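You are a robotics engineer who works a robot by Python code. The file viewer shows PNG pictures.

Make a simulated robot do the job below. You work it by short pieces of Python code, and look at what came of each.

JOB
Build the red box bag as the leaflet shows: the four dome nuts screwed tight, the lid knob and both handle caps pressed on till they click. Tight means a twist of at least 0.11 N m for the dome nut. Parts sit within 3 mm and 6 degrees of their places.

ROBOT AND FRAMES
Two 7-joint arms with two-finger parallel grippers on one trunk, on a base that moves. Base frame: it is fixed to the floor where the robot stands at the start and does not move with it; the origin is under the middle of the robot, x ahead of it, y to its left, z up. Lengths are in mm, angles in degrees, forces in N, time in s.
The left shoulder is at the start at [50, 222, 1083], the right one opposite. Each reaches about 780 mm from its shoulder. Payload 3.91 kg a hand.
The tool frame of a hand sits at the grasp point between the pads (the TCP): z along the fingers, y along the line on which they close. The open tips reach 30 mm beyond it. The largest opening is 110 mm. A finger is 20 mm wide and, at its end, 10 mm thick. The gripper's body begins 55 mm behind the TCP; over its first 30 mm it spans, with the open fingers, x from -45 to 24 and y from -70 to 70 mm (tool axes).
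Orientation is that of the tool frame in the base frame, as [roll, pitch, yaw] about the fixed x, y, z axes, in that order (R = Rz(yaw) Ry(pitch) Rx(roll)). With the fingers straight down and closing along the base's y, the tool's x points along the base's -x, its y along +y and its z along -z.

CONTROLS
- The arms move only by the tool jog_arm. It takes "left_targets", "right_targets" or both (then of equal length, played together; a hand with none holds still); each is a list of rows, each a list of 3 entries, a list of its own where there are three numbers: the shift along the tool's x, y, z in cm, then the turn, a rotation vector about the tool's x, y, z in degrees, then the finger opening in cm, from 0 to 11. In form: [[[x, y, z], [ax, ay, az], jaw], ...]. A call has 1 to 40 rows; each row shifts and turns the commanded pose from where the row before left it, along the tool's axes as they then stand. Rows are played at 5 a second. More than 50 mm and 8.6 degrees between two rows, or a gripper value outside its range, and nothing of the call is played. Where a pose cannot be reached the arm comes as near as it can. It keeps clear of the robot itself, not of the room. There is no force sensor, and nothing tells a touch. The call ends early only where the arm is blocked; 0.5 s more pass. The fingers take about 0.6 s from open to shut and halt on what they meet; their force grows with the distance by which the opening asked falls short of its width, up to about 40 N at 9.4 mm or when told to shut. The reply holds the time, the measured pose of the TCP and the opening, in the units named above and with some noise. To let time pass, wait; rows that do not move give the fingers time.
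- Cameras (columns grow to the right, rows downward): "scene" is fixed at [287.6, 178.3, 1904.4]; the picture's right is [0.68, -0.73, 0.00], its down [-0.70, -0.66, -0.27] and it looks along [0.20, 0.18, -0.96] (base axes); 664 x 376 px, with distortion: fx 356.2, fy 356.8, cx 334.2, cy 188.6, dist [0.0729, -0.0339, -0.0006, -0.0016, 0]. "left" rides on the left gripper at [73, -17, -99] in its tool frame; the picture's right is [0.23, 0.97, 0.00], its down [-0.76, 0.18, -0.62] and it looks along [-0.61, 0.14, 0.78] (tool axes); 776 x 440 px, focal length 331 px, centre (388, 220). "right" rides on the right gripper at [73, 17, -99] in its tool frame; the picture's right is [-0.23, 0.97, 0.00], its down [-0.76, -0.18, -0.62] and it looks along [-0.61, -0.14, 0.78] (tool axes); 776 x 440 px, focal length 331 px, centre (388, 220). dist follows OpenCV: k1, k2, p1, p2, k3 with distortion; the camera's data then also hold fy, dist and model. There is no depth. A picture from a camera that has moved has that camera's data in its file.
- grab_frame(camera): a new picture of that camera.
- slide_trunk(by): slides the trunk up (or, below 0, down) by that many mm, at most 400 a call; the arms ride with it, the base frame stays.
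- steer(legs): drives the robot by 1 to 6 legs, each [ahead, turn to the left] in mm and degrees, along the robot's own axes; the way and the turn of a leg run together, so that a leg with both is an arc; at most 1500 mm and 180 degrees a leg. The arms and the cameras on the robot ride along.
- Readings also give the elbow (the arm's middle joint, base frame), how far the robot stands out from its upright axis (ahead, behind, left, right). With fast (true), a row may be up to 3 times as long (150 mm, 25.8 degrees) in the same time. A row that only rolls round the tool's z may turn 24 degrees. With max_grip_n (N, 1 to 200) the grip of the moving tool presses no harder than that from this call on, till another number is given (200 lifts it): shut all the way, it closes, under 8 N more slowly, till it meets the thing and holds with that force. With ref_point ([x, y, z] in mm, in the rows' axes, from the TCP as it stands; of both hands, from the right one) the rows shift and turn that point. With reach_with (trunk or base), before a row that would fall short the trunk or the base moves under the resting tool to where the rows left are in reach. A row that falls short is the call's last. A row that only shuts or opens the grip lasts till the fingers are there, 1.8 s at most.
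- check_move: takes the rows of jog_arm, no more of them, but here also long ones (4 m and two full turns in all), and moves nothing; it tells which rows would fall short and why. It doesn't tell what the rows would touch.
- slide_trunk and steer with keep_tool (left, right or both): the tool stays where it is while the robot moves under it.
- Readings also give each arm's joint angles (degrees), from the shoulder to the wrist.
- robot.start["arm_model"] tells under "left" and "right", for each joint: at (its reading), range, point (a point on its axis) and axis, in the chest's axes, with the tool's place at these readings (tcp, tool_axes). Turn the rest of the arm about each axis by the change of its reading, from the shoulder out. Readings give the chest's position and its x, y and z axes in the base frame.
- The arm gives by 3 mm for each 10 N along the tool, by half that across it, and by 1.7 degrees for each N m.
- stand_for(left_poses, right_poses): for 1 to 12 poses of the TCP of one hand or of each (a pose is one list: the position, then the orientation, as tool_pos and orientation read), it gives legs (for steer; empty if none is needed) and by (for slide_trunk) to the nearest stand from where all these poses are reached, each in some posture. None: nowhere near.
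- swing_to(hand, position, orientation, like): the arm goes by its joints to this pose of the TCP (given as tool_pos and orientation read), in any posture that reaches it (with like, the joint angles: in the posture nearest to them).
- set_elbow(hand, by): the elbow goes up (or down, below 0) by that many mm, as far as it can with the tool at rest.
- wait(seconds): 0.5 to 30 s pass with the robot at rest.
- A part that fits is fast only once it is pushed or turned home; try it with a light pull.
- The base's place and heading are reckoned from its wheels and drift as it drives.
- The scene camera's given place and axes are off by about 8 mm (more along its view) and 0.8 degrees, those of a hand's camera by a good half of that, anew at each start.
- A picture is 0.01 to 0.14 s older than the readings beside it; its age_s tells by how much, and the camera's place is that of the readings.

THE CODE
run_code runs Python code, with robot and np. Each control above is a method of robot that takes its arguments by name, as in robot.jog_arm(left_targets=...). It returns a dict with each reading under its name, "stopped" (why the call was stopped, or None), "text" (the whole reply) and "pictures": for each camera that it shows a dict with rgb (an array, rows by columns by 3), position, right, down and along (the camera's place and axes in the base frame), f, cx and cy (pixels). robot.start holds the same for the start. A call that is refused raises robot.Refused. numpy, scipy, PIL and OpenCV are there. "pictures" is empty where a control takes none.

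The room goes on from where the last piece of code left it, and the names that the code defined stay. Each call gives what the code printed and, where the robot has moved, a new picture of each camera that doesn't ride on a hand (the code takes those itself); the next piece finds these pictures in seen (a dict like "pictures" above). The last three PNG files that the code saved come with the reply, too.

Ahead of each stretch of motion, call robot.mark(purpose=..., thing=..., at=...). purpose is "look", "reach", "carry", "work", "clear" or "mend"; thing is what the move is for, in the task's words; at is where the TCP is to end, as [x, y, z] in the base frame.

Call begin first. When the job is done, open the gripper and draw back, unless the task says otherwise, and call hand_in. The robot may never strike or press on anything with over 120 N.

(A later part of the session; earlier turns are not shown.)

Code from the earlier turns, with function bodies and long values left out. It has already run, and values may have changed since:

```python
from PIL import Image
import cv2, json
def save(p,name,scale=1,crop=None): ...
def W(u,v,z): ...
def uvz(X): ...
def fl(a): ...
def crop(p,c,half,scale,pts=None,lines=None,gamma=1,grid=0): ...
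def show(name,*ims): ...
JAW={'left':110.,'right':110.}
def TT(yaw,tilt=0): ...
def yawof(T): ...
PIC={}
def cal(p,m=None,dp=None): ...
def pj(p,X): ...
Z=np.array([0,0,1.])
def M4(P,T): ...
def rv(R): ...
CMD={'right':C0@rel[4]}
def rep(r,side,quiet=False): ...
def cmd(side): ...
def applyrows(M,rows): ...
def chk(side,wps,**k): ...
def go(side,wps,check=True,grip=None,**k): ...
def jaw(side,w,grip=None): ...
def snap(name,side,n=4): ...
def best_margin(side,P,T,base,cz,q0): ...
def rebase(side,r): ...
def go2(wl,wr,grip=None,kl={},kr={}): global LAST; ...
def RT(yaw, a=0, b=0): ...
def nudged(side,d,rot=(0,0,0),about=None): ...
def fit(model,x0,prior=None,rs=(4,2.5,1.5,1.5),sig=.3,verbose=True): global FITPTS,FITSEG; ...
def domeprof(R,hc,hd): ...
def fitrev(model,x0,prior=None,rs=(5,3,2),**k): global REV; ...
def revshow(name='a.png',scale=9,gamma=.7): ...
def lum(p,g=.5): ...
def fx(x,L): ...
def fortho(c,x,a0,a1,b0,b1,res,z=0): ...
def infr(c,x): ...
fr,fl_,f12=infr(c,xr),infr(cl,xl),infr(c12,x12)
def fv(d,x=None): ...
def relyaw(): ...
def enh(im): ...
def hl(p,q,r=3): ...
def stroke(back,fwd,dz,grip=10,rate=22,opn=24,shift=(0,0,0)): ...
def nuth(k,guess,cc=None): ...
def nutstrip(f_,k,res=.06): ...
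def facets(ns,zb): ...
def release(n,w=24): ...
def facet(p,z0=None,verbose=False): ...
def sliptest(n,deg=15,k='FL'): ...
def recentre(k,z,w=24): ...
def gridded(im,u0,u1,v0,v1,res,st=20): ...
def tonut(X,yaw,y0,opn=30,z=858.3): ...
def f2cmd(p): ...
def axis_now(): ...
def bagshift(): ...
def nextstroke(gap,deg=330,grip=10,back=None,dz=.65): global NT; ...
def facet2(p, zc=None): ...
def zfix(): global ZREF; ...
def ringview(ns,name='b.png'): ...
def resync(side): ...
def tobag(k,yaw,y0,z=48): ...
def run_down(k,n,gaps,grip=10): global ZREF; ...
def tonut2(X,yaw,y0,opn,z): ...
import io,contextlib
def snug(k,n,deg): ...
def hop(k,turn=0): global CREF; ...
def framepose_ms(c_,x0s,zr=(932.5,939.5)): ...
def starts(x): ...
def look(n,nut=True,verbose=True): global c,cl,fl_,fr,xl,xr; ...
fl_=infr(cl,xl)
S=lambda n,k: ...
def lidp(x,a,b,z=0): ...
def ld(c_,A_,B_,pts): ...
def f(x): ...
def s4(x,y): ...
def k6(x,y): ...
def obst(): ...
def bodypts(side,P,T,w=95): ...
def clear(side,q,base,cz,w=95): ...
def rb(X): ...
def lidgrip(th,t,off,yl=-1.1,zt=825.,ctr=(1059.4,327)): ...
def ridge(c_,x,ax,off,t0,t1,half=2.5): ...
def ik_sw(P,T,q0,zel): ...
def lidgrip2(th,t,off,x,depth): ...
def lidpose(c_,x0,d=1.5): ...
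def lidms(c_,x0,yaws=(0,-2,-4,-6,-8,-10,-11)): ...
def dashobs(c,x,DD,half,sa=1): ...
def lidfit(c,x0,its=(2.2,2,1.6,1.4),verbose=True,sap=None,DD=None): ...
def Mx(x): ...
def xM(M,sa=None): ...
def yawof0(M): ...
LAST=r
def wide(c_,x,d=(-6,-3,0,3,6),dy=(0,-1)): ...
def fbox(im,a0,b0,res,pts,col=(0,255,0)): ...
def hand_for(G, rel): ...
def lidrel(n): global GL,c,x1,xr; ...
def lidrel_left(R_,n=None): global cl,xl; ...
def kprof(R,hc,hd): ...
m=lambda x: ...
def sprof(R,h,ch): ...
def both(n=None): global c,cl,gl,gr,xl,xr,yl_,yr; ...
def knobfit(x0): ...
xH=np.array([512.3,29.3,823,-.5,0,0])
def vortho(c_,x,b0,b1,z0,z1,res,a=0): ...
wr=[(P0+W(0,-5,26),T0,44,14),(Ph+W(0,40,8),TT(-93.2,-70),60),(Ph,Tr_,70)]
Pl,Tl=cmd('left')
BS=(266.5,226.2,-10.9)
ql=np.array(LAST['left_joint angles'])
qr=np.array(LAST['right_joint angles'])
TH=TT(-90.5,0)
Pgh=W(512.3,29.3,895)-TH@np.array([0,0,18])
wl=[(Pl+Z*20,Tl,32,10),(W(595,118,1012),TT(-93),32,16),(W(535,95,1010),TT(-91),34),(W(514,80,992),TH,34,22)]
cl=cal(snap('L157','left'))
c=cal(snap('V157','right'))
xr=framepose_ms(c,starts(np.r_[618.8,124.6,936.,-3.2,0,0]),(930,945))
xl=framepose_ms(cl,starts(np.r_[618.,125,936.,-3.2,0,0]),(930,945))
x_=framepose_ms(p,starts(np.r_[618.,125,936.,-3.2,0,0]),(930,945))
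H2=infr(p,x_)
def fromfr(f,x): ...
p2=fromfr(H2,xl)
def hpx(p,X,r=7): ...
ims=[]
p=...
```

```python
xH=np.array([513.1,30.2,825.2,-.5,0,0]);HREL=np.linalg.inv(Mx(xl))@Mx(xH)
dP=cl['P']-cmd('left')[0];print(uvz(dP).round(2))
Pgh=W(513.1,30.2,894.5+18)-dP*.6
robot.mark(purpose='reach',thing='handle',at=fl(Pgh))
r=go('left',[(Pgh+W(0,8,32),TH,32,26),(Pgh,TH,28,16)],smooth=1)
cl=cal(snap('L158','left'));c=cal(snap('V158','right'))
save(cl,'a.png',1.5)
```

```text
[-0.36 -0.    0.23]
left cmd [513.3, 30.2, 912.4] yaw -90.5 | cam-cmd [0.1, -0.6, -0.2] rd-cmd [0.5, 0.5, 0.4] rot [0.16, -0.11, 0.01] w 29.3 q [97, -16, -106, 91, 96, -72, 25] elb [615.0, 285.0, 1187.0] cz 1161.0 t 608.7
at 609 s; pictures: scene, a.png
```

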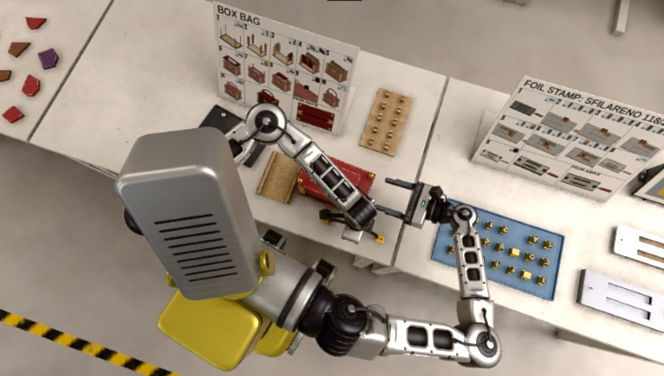

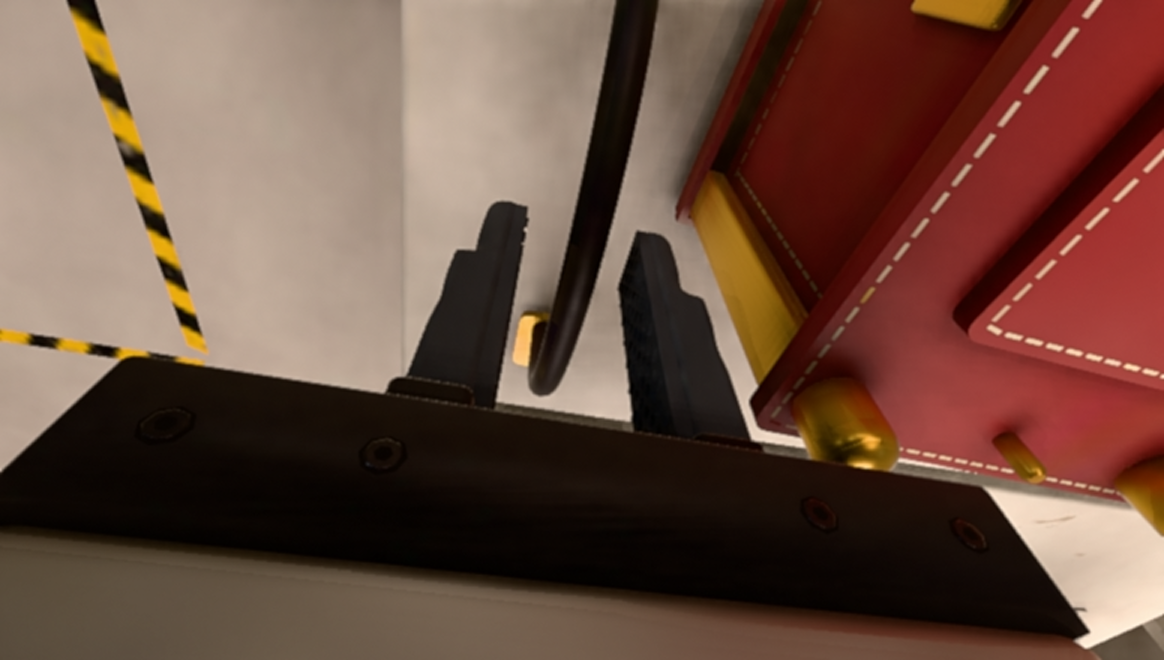

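```python
xl=framepose_ms(cl,starts(np.r_[618.,125,936.,-3.2,0,0]),(930,945))
xH=xM(Mx(xl)@HREL);print(xH.round(2))
GH=np.linalg.inv(M4(cl['P'],cl['T']))@Mx(xH);print('arch top in tool',(GH@np.array([0,0,69.3,1]))[:3].round(2),'holes',(GH@np.array([0,90,0,1]))[:3].round(2),(GH@np.array([0,-90,0,1]))[:3].round(2))
th=np.radians(np.arange(0,181,10));arch=np.stack([th*0,76.5*np.cos(th),69.3*np.sin(th)],1)
foot=np.array([(a,b,0) for a in (-11,11) for b in (-70,-101)])
im=crop(cl,(385,140),(80,140),3,pts=pj(cl,fx(xH,np.vstack([arch,foot]))))
ok=abs((GH@np.array([0,0,69.3,1]))[1])<1.2
if ok:
    r=jaw('left',0,grip=12)
    cl=cal(snap('L159','left'))
    show('a.png',im,crop(cl,(385,140),(80,140),3,pts=pj(cl,fx(xH,np.vstack([arch,foot])))))
else: show('a.png',im)
```

```text
frame [618.15 123.41 936.49  -3.41   0.05   0.06] n 32 31 mad 0.02 0.22
[513.81  29.72 825.66  -0.46   0.01   0.06]
arch top in tool [-0.52  0.36 17.49] holes [89.33  0.14 86.99] [-90.67   0.24  86.6 ]
left cmd [513.3, 30.2, 912.4] yaw -90.5 | cam-cmd [0.1, -0.6, 0.2] rd-cmd [0.5, 0.4, 0.7] rot [0.16, -0.11, 0.01] w 9.3 q [97, -16, -106, 91, 96, -72, 25] elb [615.0, 285.0, 1187.0] cz 1160.9 t 610.5
at 611 s; pictures: scene, a.png
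```

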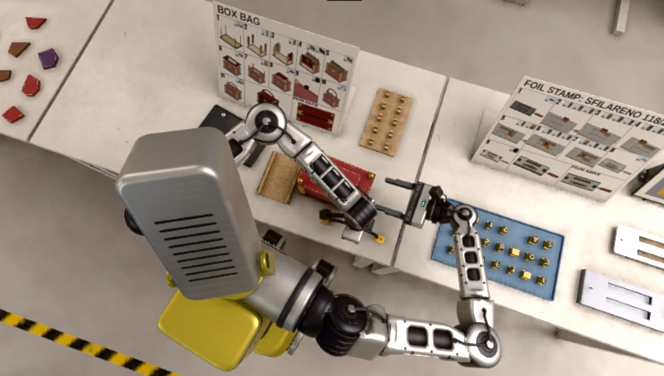

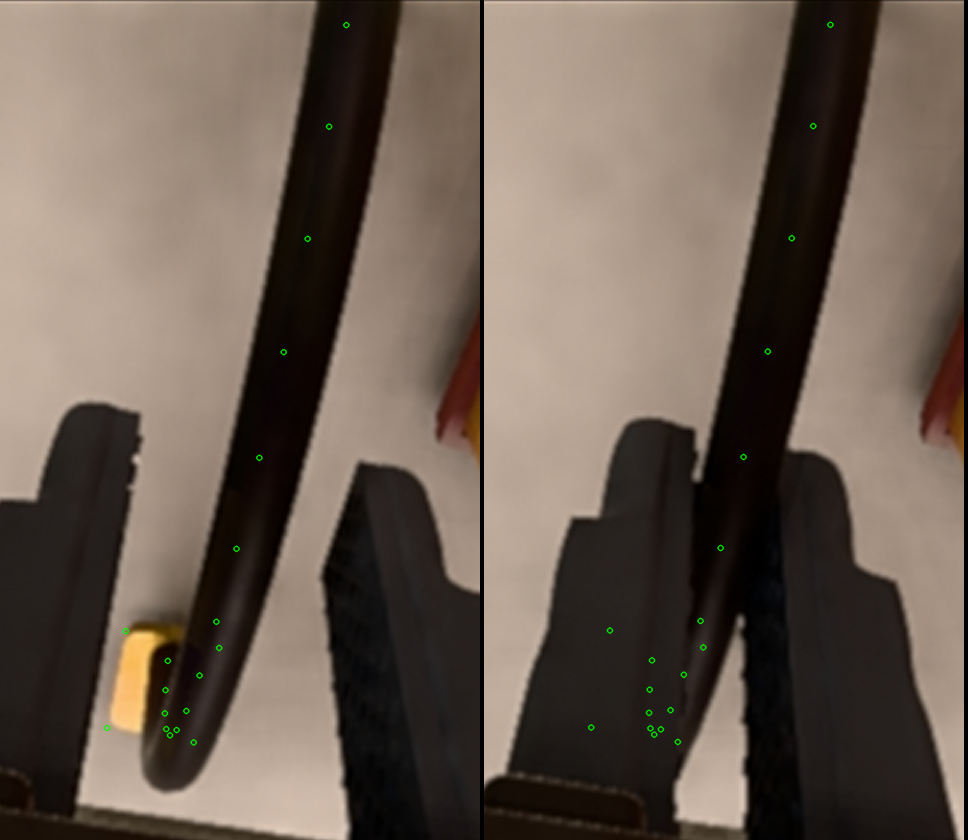

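```python
P0,T0=cmd('left');dP=cl['P']-P0
Mh=Mx(xl)@M4(np.array([0,0,17.]),np.eye(3))@np.linalg.inv(GH);Pa=Mh[:3,3]-dP;Ta=Mh[:3,:3]@cl['T'].T@T0;a=uvz(Pa);print(a,yawof(Ta))
robot.mark(purpose='carry',thing='handle',at=fl(Pa-Z*14))
r=go('left',[(P0+Z*14,T0,None,12),(W(513,60,990),T0),(W(518,112,1058),TT(-91.5)),(W(570,a[1],1064),Ta),(W(a[0]-2,a[1],1058),Ta),(Pa,Ta,None,10)],step=32,smooth=1)
cl=cal(snap('L160','left'));c=cal(snap('V160','right'))
save(cl,'a.png',1.5);save(c,'b.png',1.5)
```

```text
[ 617.73  123.86 1040.02] -93.45063598947137
left cmd [617.7, 123.9, 1040.0] yaw -93.5 | cam-cmd [-1.8, -0.5, 0.1] rd-cmd [0.9, -0.8, -0.6] rot [0.24, -0.0, 0.17] w 9.3 q [106, 9, -93, 98, 105, -88, 6] elb [644.0, 411.0, 1240.0] cz 1160.7 t 613.6
at 614 s; pictures: scene, a.png, b.png
```

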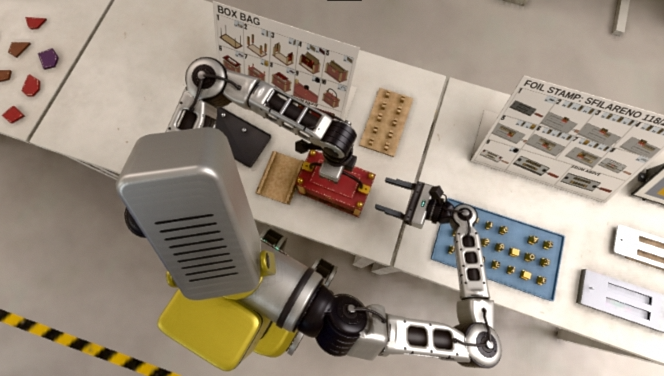

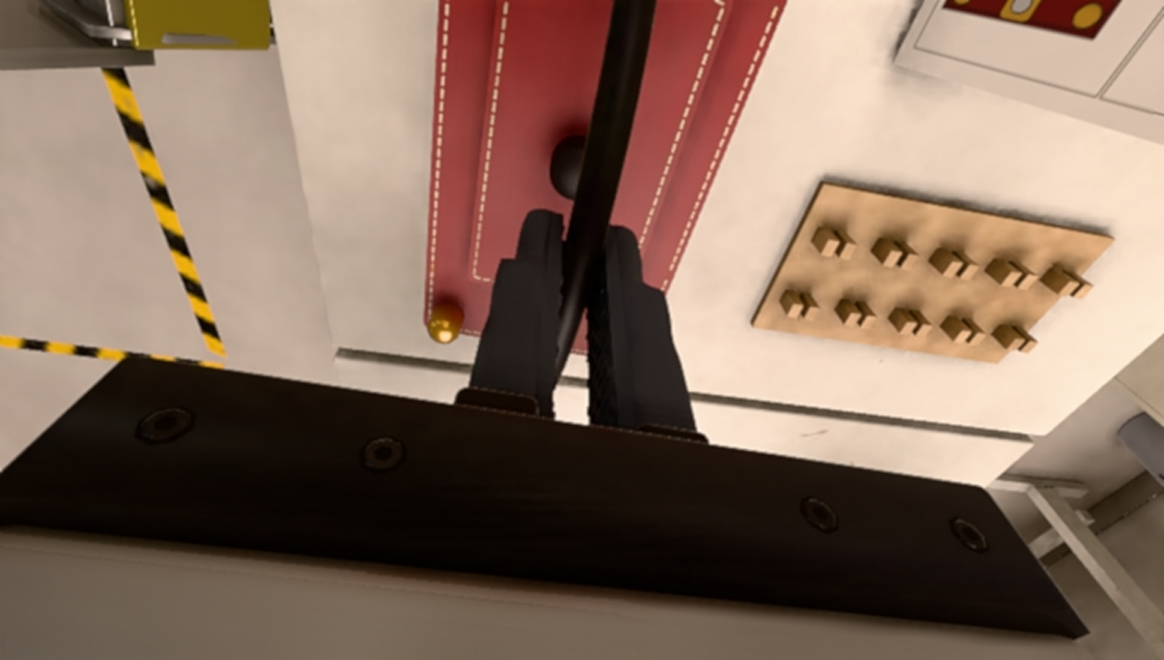

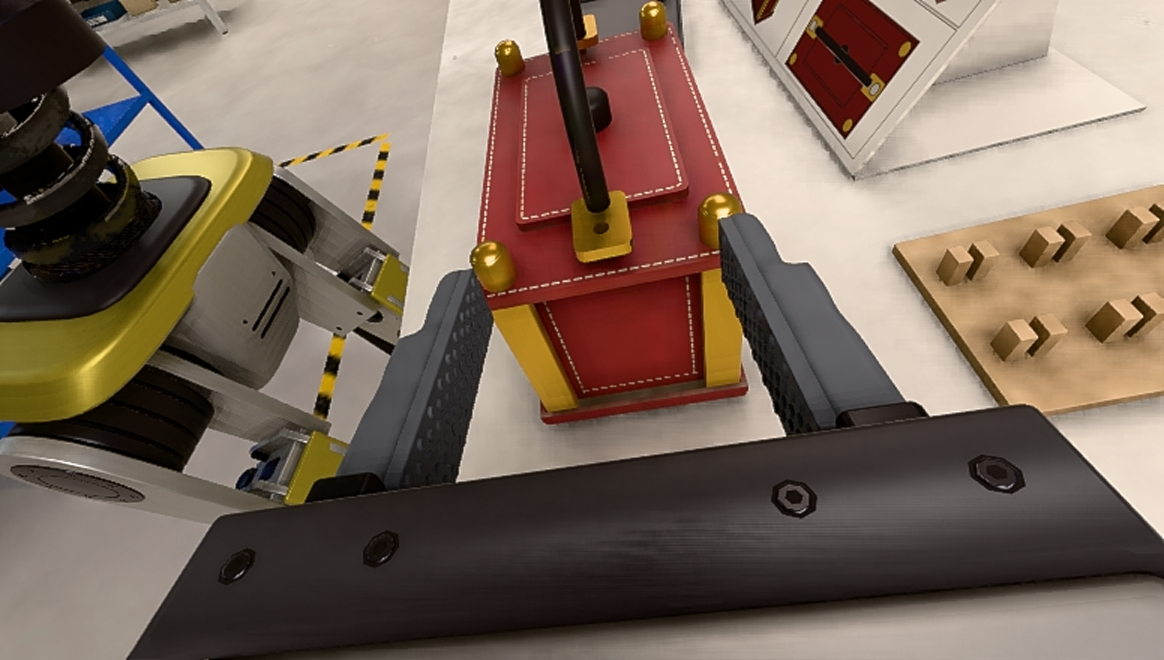

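```python
def frames(n=None):
    global c,cl,xr,xl,fr,fl_
    if n: cl=cal(snap('L%d'%n,'left'));c=cal(snap('V%d'%n,'right'))
    xr=framepose_ms(c,[xr]+[xr+np.array([a,b,0,0,0,0]) for a in (-1.5,1.5) for b in (-1.5,1.5)],(930,945))
    xl=framepose_ms(cl,[xl]+[xl+np.array([a,b,z,0,0,0]) for a in (-1.5,1.5) for b in (-1.5,1.5) for z in (-1,1)],(930,945))
    fr,fl_=infr(c,xr),infr(cl,xl)
frames()
Hf=M4(fl_['P'],fl_['T'])@GH;print(Hf[:3,3].round(2),rv(Hf[:3,:3]).round(2),[(Hf@np.array([0,s*90,0,1]))[:3].round(2) for s in (-1,1)])
def footpoly(s,z=0,sa=1):
    pts=[]
    for cx,cy,a0 in [(7,97,0),(-7,97,90),(-7,74,180),(7,74,270)]:
        for t in np.radians(np.arange(a0,a0+91,30)): pts.append(((cx+4*np.cos(t))*sa,s*(cy+4*np.sin(t)),z))
    return np.array(pts)
def ap(M,P): return np.array(P,float)@M[:3,:3].T+M[:3,3]
def hshow(Hf,name='a.png',sa=1):
    ims=[]
    for s,half,scl in ((-1,32,12),(1,18,21)):
        L=[]
        for P_ in (footpoly(s,0,sa),np.array([(2.75*np.cos(t)*sa,s*90+2.75*np.sin(t),0) for t in np.linspace(0,6.283,13)])):
            q=pj(fr,ap(Hf,P_));L+=list(zip(q,np.roll(q,-1,0)))
        ims.append(crop(fr,pj(fr,ap(Hf,[0,s*86,0])),half,scl,lines=L,gamma=.8))
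    show(name,*ims)
hshow(Hf)
show('b.png',crop(fr,pj(fr,ap(Hf,[0,-86,0])),32,12,gamma=.8),crop(fr,pj(fr,ap(Hf,[0,86,0])),18,21,gamma=.8))
```

```text
frame [618.04 124.35 937.24  -3.28   0.09   0.13] n 90 87 mad 0.04 0.1
frame [617.45 123.76 936.23  -3.48  -0.04   0.03] n 56 56 mad 0.03 0.12
[ 0.31 -0.56 16.85] [0.14 0.13 0.2 ] [array([  0.62, -90.56,  16.64]), array([-0.  , 89.44, 17.07])]
at 614 s; pictures: a.png, b.png
```

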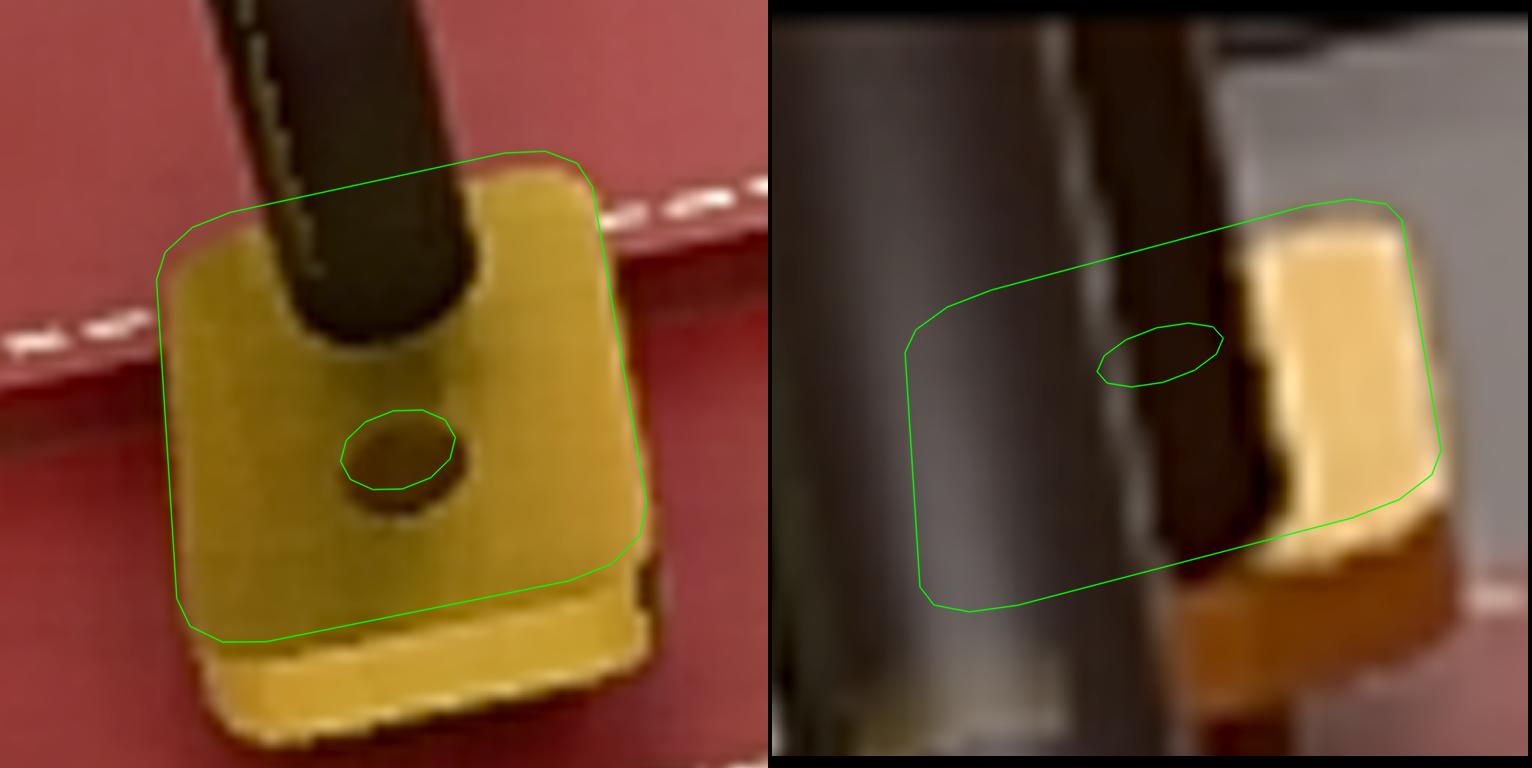

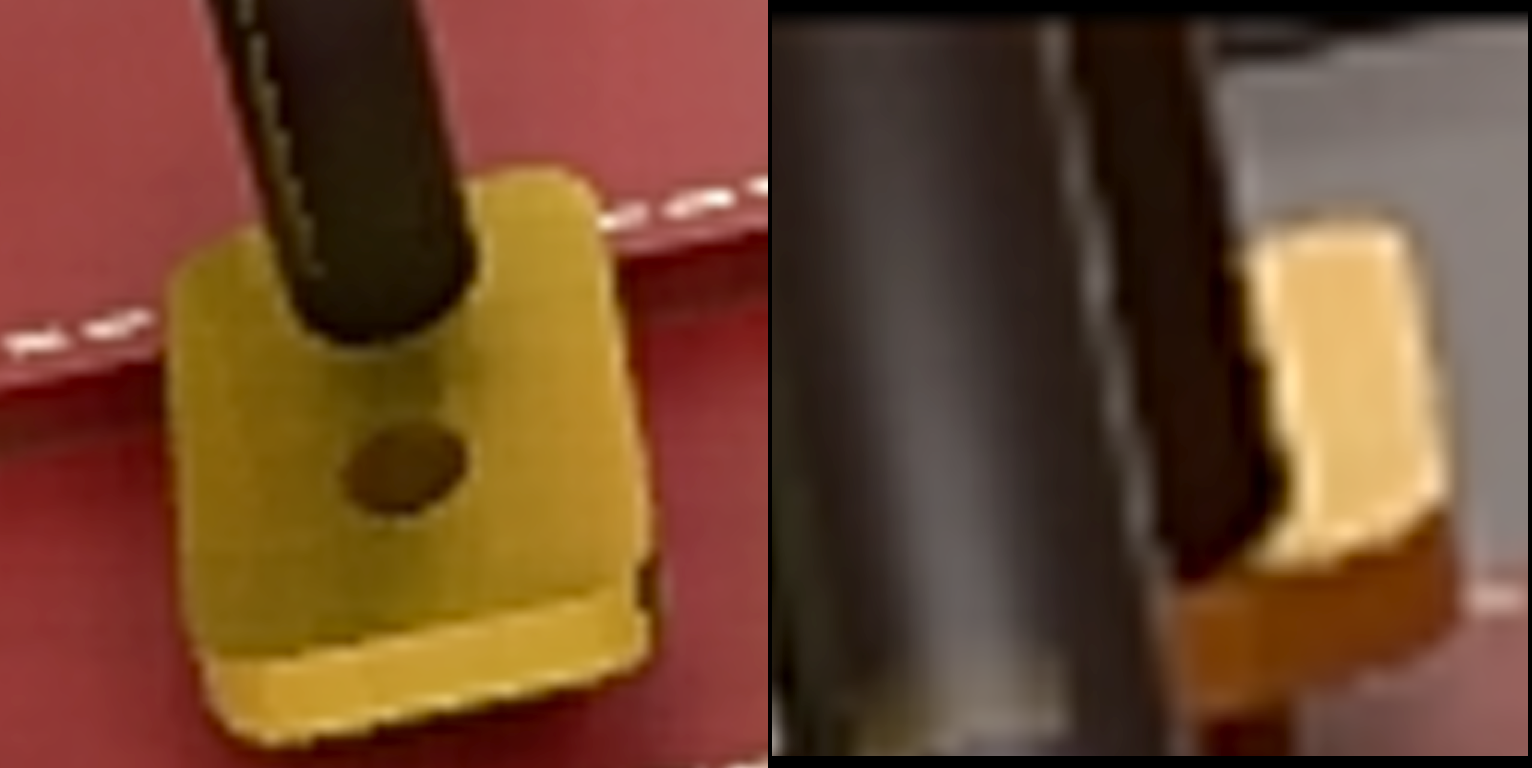

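```python
def Hm(x): return M4(np.array(x[:3]),cv2.Rodrigues(np.radians([x[3],0,x[4]]))[0])
def hfit(x0,pri=None,th=5.,sw=11.,verbose=True):
    g=fr['rgb'][...,1].astype(float)
    o=ap(Hm(x0),[0,-90,0]);disc=[(2.75,0),(2.75,.01)]
    import io as _io
    with contextlib.redirect_stdout(_io.StringIO()):
        h=fitrev(lambda y:[(fr,g,(np.array([y[0],y[1],o[2]]),[(y[2],0),(y[2],.01)]),dict(pol=1))],[o[0],o[1]-.5,2.75],rs=(2.5,2,1.5),thr=2)
    qh=pj(fr,np.array([h[0],h[1],o[2]]))
    def model(x):
        M=Hm(x);w=x[5];S_=lambda a,b:(fr,ap(M,a),ap(M,b),dict(step=2))
        return [S_((-w,-75,0),(-w,-96,0)),S_((w,-75,0),(w,-96,0)),S_((-7,-101,0),(7,-101,0)),S_((5,-70,0),(7.5,-70,0)),S_((-7,-101,-x[6]),(7,-101,-x[6])),
                S_((w,75,0),(w,97,0)),S_((4.5,101,0),(7.5,101,0)),S_((2.5,70,0),(7.5,70,0)),S_((0,70,-x[6]),(7.5,70,-x[6]))]
    pr=lambda x:np.r_[(pj(fr,ap(Hm(x),[0,-90,0]))-qh)/.1,(x[3]-pri[3])/.2,(x[1]-pri[1])/.6,(x[5]-sw)/.15,(x[6]-th)/.3]
    x=fit(model,np.r_[x0[:5],sw,th],prior=pr,rs=(2.5,1.5,1.2),verbose=verbose)
    print('hole r',h[2].round(2),'handle',x.round(2),'holes',[ap(Hm(x),[0,s*90,0]).round(2) for s in (-1,1)]);return x
pri=np.r_[Hf[:3,3],rv(Hf[:3,:3])[[0,2]]]
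xh=hfit(pri+np.array([0,0,-1.2,0,0]),pri);hshow(Hm(xh))
# stud positions from the picture before the handle came
p=cal(PIC['V157']);f=infr(p,framepose_ms(p,[xr],(930,945)));g=f['rgb'].astype(float)
p=cal(PIC['V139']);f2=infr(p,framepose_ms(p,starts(np.r_[618.6,124.4,936.8,-3.3,0,0]),(930,945)));g2=f2['rgb'].astype(float)
for s in (-1,1):
    print(fitrev(lambda x:[(f_,g_,(np.array([x[0],x[1],0]),sprof(x[2],x[3],1.2)),{}) for f_,g_ in ((f,g),(f2,g2))],[0,s*90,2.3,10],rs=(2,1.5,1.5),thr=2).round(2))
revshow('b.png',scale=14)
```

```text
12:0.05/0.21 12:-0.05/0.15 12:-0.05/0.13 2:-0.09/0.14 12:0.06/0.07 5:-0.01/0.07 1:-0.12/0.00 2:0.19/0.08 4:-0.03/0.07
hole r 3.1 handle [ 0.37 -0.75 15.83  0.19  0.26 11.05  5.15] holes [array([  0.77, -90.75,  15.53]), array([-0.04, 89.25, 16.12])]
frame [618.39 124.26 936.93  -3.26   0.11   0.12] n 97 96 mad 0.05 0.12
frame [618.6  124.4  936.78  -3.3   -0.06   0.15] n 105 105 mad 0.1 0.15
n [48, 47] mad [0.05 0.05]
[  0.   -89.96   2.52  10.01]
n [48, 46] mad [0.03 0.03]
[ 0.03 89.79  2.5  10.6 ]
at 614 s; pictures: a.png, b.png
```

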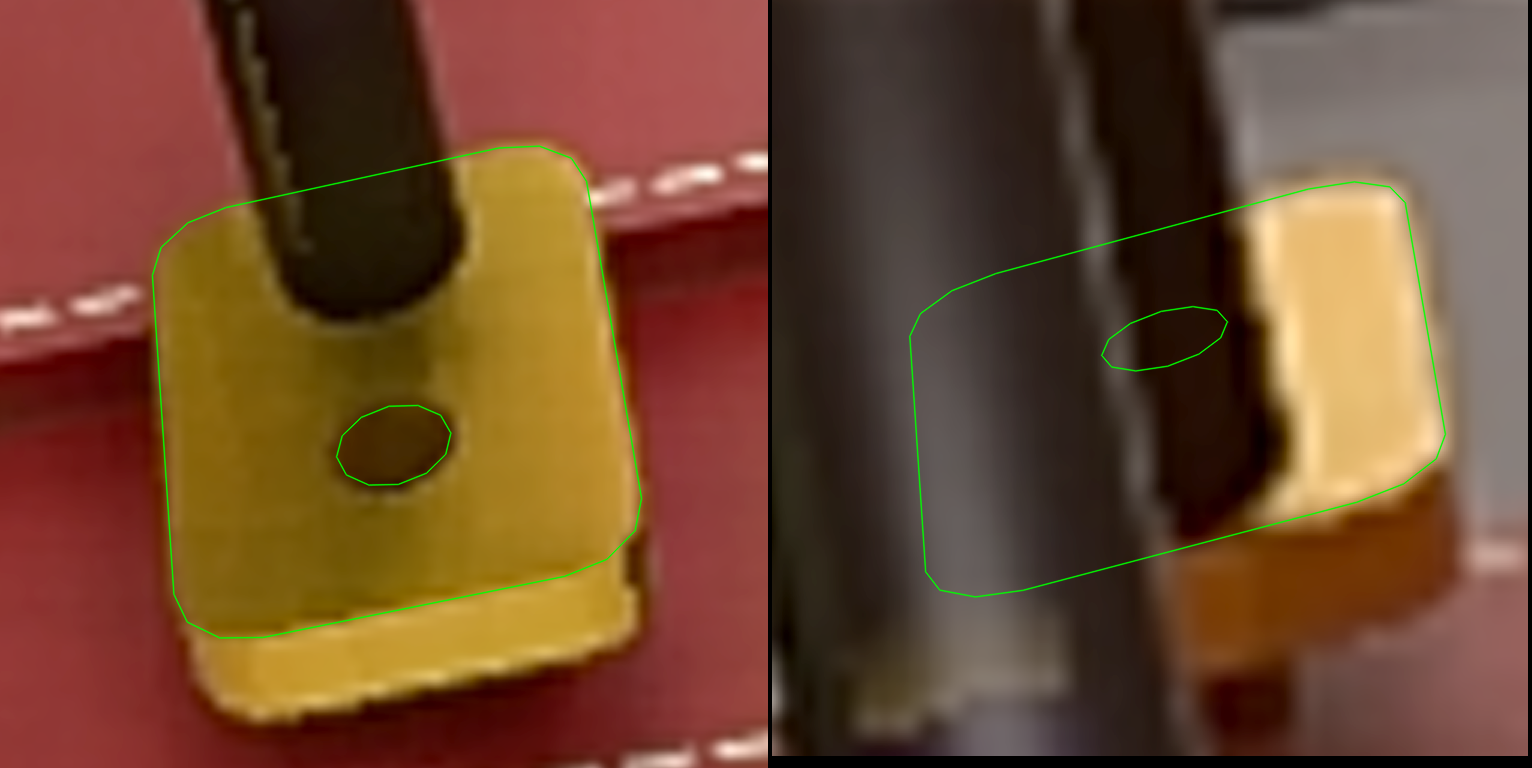

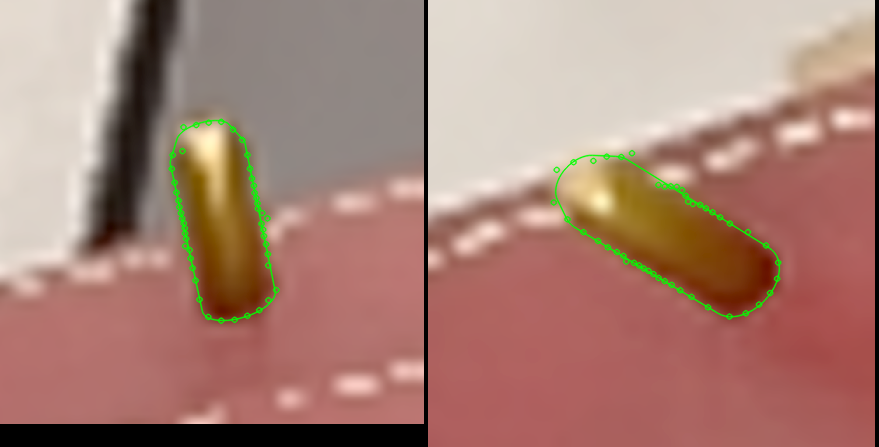

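```python
GH=np.linalg.inv(M4(fl_['P'],fl_['T']))@Hm(xh)
P1,T1=nudged('left',fv([-.37,.75,0]),rot=(-.15,0,-.25),about=fx(xl,xh[:3]))
r=go('left',[(P1,T1,None,1),(P1-Z*4,T1,None,2)])
frames(161);Hf=M4(fl_['P'],fl_['T'])@GH;pri=np.r_[Hf[:3,3],rv(Hf[:3,:3])[[0,2]]];print(pri.round(2))
xh=hfit(pri,pri);hshow(Hm(xh))
```

```text
left cmd [617.4, 124.9, 1036.0] yaw -93.7 | cam-cmd [-0.9, 0.2, 1.1] rd-cmd [1.0, 0.2, 0.1] rot [-0.07, -0.09, -0.22] w 9.3 q [105, 10, -94, 100, 105, -86, 6] elb [645.0, 412.0, 1239.0] cz 1160.5 t 614.7 
frame [618.15 124.32 937.34  -3.28   0.09   0.13] n 91 91 mad 0.05 0.1
frame [617.29 124.3  936.34  -3.55  -0.03   0.06] n 58 56 mad 0.03 0.12
[ 0.51 -0.44 12.13 -0.21 -0.23]
12:0.08/0.19 12:0.03/0.19 12:-0.01/0.14 2:-0.05/0.04 12:0.05/0.11 5:-0.01/0.09 1:-0.08/0.00 2:0.25/0.04 4:-0.09/0.03
hole r 3.04 handle [ 0.31 -0.55 12.39 -0.23 -0.17 11.03  5.11] holes [array([  0.03, -90.55,  12.74]), array([ 0.58, 89.45, 12.03])]
at 615 s; pictures: scene, a.png
```

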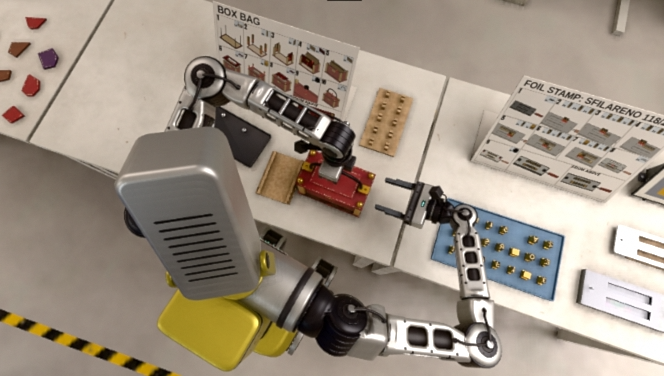

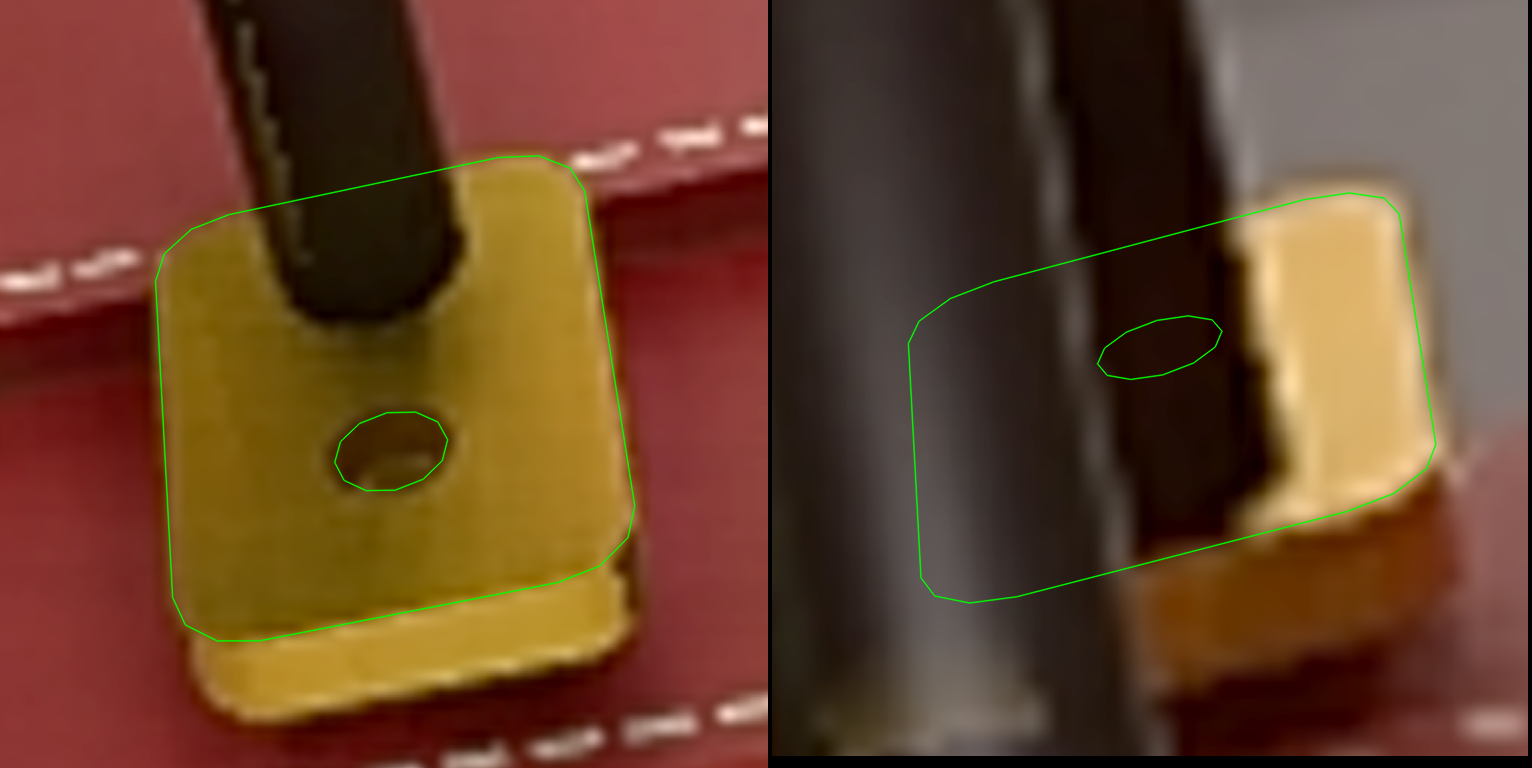

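```python
r=go('left',[(*nudged('left',fv([-.3,.5,-7.9]),rot=(.1,0,.1),about=fx(xl,xh[:3])),None,3)])
frames(162);Hf=M4(fl_['P'],fl_['T'])@GH;pri=np.r_[Hf[:3,3],rv(Hf[:3,:3])[[0,2]]];print(pri.round(2))
def hfit2(pri):
    def model(x):
        M=Hm(x);w=11.03;S_=lambda a,b:(fr,ap(M,a),ap(M,b),dict(step=2))
        return [S_((-w,-75,0),(-w,-96,0)),S_((w,-75,0),(w,-96,0)),S_((-7,-101,0),(7,-101,0)),S_((5,-70,0),(7.5,-70,0)),S_((-7,-101,-5.1),(7,-101,-5.1)),S_((w,75,0),(w,97,0)),S_((2.5,70,0),(7.5,70,0))]
    x=fit(model,pri,prior=lambda x:np.r_[(x[3]-pri[3])/.3,(x[1]-pri[1])/.5],rs=(2.5,1.5,1.2))
    print('handle',x.round(2),'holes',[ap(Hm(x),[0,s*90,0]).round(2) for s in (-1,1)]);return x
xh=hfit2(pri);hshow(Hm(xh))
```

```text
left cmd [617.1, 125.2, 1028.1] yaw -93.6 | cam-cmd [0.3, 0.4, 0.6] rd-cmd [0.3, -0.1, 0.1] rot [-0.18, -0.1, -0.26] w 9.3 q [105, 10, -94, 100, 104, -86, 6] elb [646.0, 413.0, 1235.0] cz 1160.4 t 615.7 
frame [618.06 124.28 936.79  -3.28   0.08   0.12] n 85 83 mad 0.05 0.11
frame [617.58 123.95 935.07  -3.47  -0.03   0.06] n 58 57 mad 0.02 0.12
[-0.02  0.19  5.41 -0.2  -0.25]
11:-0.04/0.12 12:-0.01/0.08 12:-0.03/0.16 2:-0.25/0.14 11:0.06/0.16 5:0.02/0.08 2:0.03/0.05
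handle [-0.18  0.15  5.59 -0.24 -0.21] holes [array([ -0.51, -89.85,   5.96]), array([ 0.15, 90.15,  5.22])]
at 616 s; pictures: scene, a.png
```

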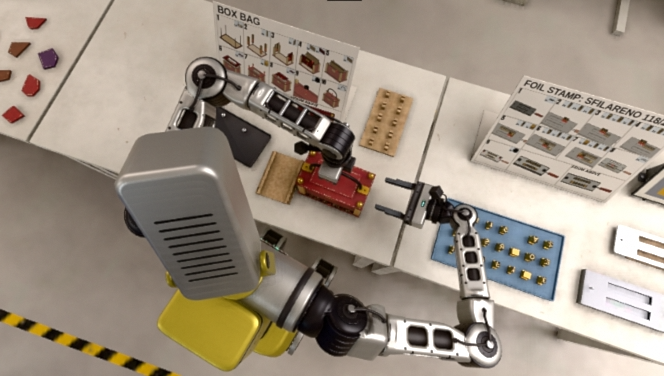

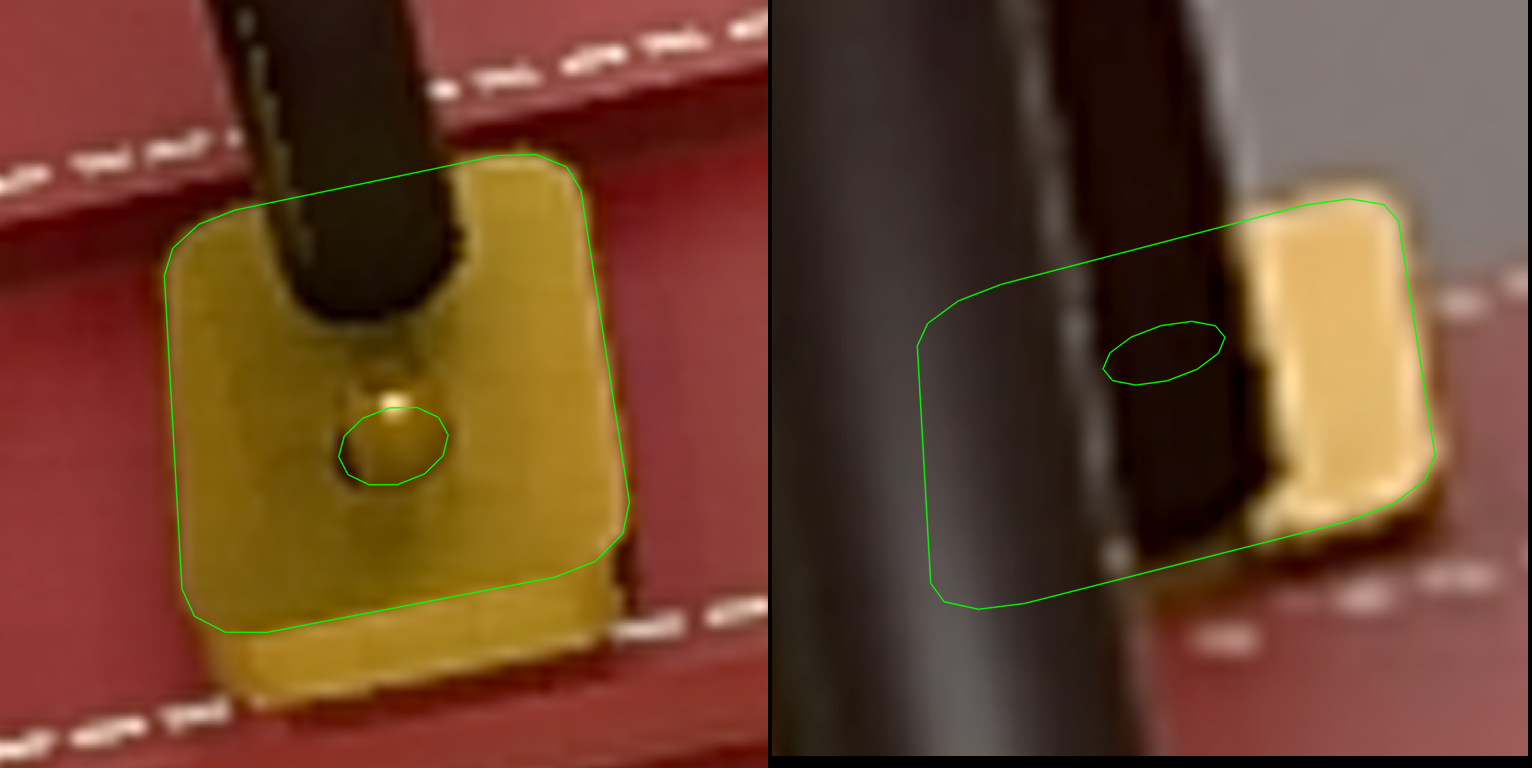

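```python
robot.mark(purpose='clear',thing='handle',at=fl(cmd('left')[0]+Z*28))
r=jaw('left',26)
frames(163);xh=hfit2(np.r_[xh[:2],5.1,0,xh[4]])
ims=[]
for n in ['L146','L147','L90']:
    p=cal(PIC[n]);q_=pj(p,W(705.5,468.5,829));ims.append(crop(p,q_,28,8,gamma=.7))
p=cal(PIC['V133']);ims.append(crop(p,pj(p,W(705.5,468.5,829)),14,16,gamma=.7))
show('a.png',*ims)
cams=[cal(PIC[n]) for n in ['L146','L147','L90','V133']];zs=[824.5,824,824,822.5];gs=[p['rgb'].astype(float)**.5*16 for p in cams]
x=fitrev(lambda x:[(p,g,(W(x[3+2*i],x[4+2*i],zs[i]),domeprof(*x[:3])),{}) for i,(p,g) in enumerate(zip(cams,gs))],[6,9,5]+[705.5,468.5]*3+[705,470],rs=(5,3,2),thr=2);print(x.round(2));revshow('b.png',scale=7,gamma=.55)
```

```text
left cmd [617.1, 125.2, 1028.1] yaw -93.6 | cam-cmd [0.3, 0.5, 0.6] rd-cmd [0.3, -0.0, 0.1] rot [-0.19, -0.09, -0.27] w 26.4 q [105, 10, -94, 100, 104, -86, 6] elb [646.0, 413.0, 1235.0] cz 1160.5 t 616.3 
frame [618.06 124.33 936.67  -3.27   0.09   0.11] n 87 86 mad 0.05 0.11
frame [617.59 123.97 935.    -3.47  -0.01   0.04] n 55 54 mad 0.03 0.11
11:0.01/0.19 12:-0.01/0.11 12:-0.04/0.16 2:-0.06/0.13 11:0.00/0.14 5:-0.02/0.08 2:0.03/0.01
handle [-0.2   0.16  5.11 -0.14 -0.26] holes [array([ -0.6 , -89.83,   5.33]), array([ 0.2 , 90.16,  4.9 ])]
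n [42, 43, 42, 45] mad [0.19 0.21 0.25 0.1 ]
[  6.12   9.38 -10.19 706.24 467.87 705.81 467.97 704.97 468.55 704.52 472.21]
at 616 s; pictures: scene, a.png, b.png
```

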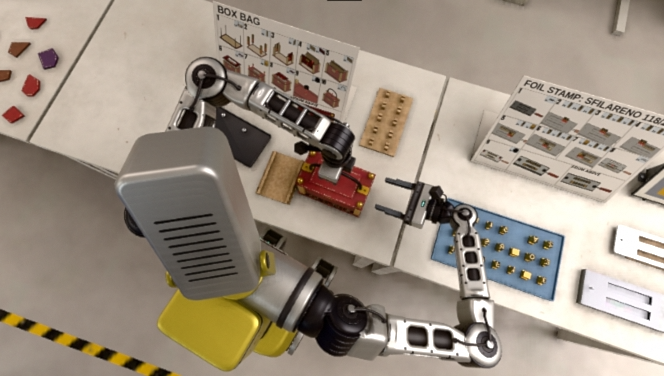

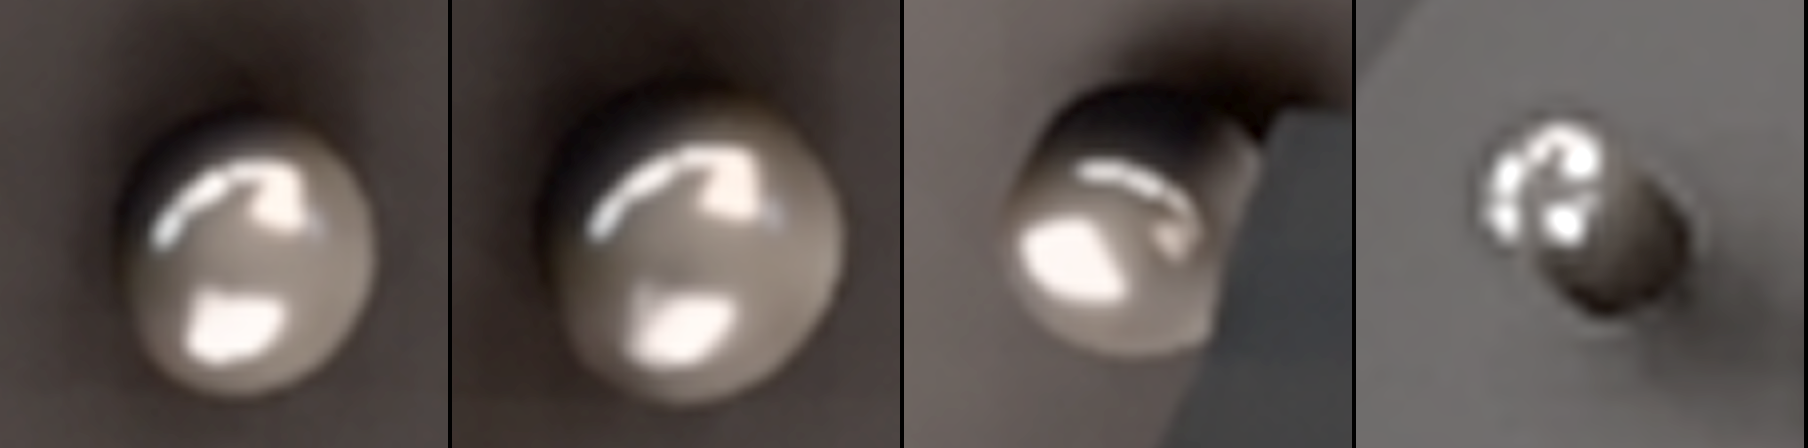

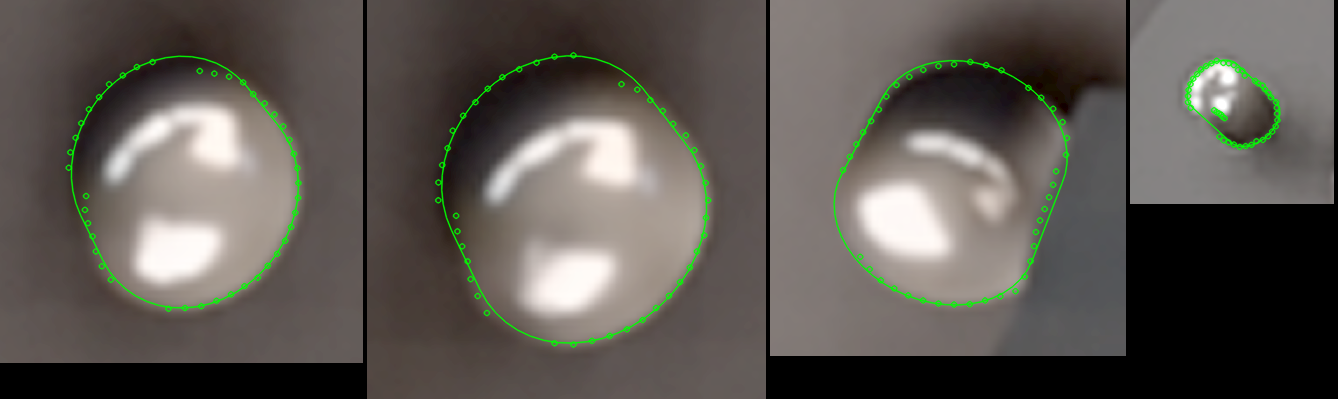

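```python
def go2(wl,wr,grip=None,kl={},kr={}):
    global LAST
    rl,tl=chk('left',wl,**kl);rr,tr=chk('right',wr,**kr)
    n=max(len(rl),len(rr))
    rl+=[[[0,0,0],[0,0,0],rl[-1][2]]]*(n-len(rl));rr+=[[[0,0,0],[0,0,0],rr[-1][2]]]*(n-len(rr))
    t=robot.check_move(left_targets=rl,right_targets=rr)['text']
    if 'every row is in reach' not in t: print(n,t); raise RuntimeError('reach')
    r=robot.jog_arm(left_targets=rl,right_targets=rr,**(dict(max_grip_n=grip) if grip else {})); LAST=r
    for s_,rows in [('left',rl),('right',rr)]:
        CMD[s_]=applyrows(CMD[s_],rows);JAW[s_]=rows[-1][2]*10
        if r['stopped']: rebase(s_,r)
        else: rep(r,s_)
    if r['stopped']: print(r['text']); raise RuntimeError('stopped')
    return r
CP=domeprof(6.1,9.4,1.5)
tip=fr['P']+fr['T']@np.array([-10,0,30]);print(tip.round(2))
P0,T0=cmd('right');Ph=P0+W(*fv(np.array([0,-98.5,6])-tip))
wr=[(P0+(Ph-P0)*.35,T0,47,3),(Ph,T0,47,7)]
Pl,Tl=cmd('left');TC_=TT(-10.7)
wl=[(Pl+Z*26,Tl,26,14),(W(630,190,1066),TT(-80),26),(W(665,330,1040),TT(-50),24),(W(700,455,950),TT(-16),24),(W(705.5,468,882),TC_,24,25)]
robot.mark(purpose='reach',thing='handle cap',at=fl(W(705.5,468,857)))
r=go2(wl,wr,grip=200,kl=dict(smooth=2,ang=8.3),kr=dict(smooth=1))
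cl=cal(snap('L164','left'));c=cal(snap('V164','right'));save(cl,'b.png',1.5);save(c,'c.png',1.5)
def captray(x0,zs=.7):
    g=cl['rgb'].astype(float)**.5*16
    x=fitrev(lambda x:[(cl,g,(W(*x),CP),{})],x0,prior=lambda x:[(x[2]-x0[2])/zs],thr=2);print(x.round(2),'in tool',(cl['T'].T@(W(*x)-cl['P'])).round(2));revshow('a.png',scale=9,gamma=.6);return x
xc=captray([705.5,468,824.2])
```

```text
[   0.31 -135.05   25.87]
left cmd [705.5, 468.0, 882.0] yaw -10.7 | cam-cmd [0.9, -1.5, -0.4] rd-cmd [1.4, -1.4, -1.1] rot [0.02, 0.3, -0.29] w 24.7 q [93, 69, -112, 111, 84, -72, 43] elb [532.0, 677.0, 1160.0] cz 1163.4 t 620.0 
right cmd [611.6, -0.0, 960.0] yaw -93.2 | cam-cmd [0.3, 1.0, 1.8] rd-cmd [-1.4, 0.4, 0.8] rot [0.13, 0.07, 0.12] w 46.9 q [48, 65, -67, 101, -30, 61, -95] elb [338.0, -280.0, 1074.0] cz 1163.4 t 620.0 
n [39] mad [0.44]
[716.39 467.77 802.15] in tool [-10.35   2.46  79.41]
at 620 s; pictures: scene, b.png, c.png, a.png
```

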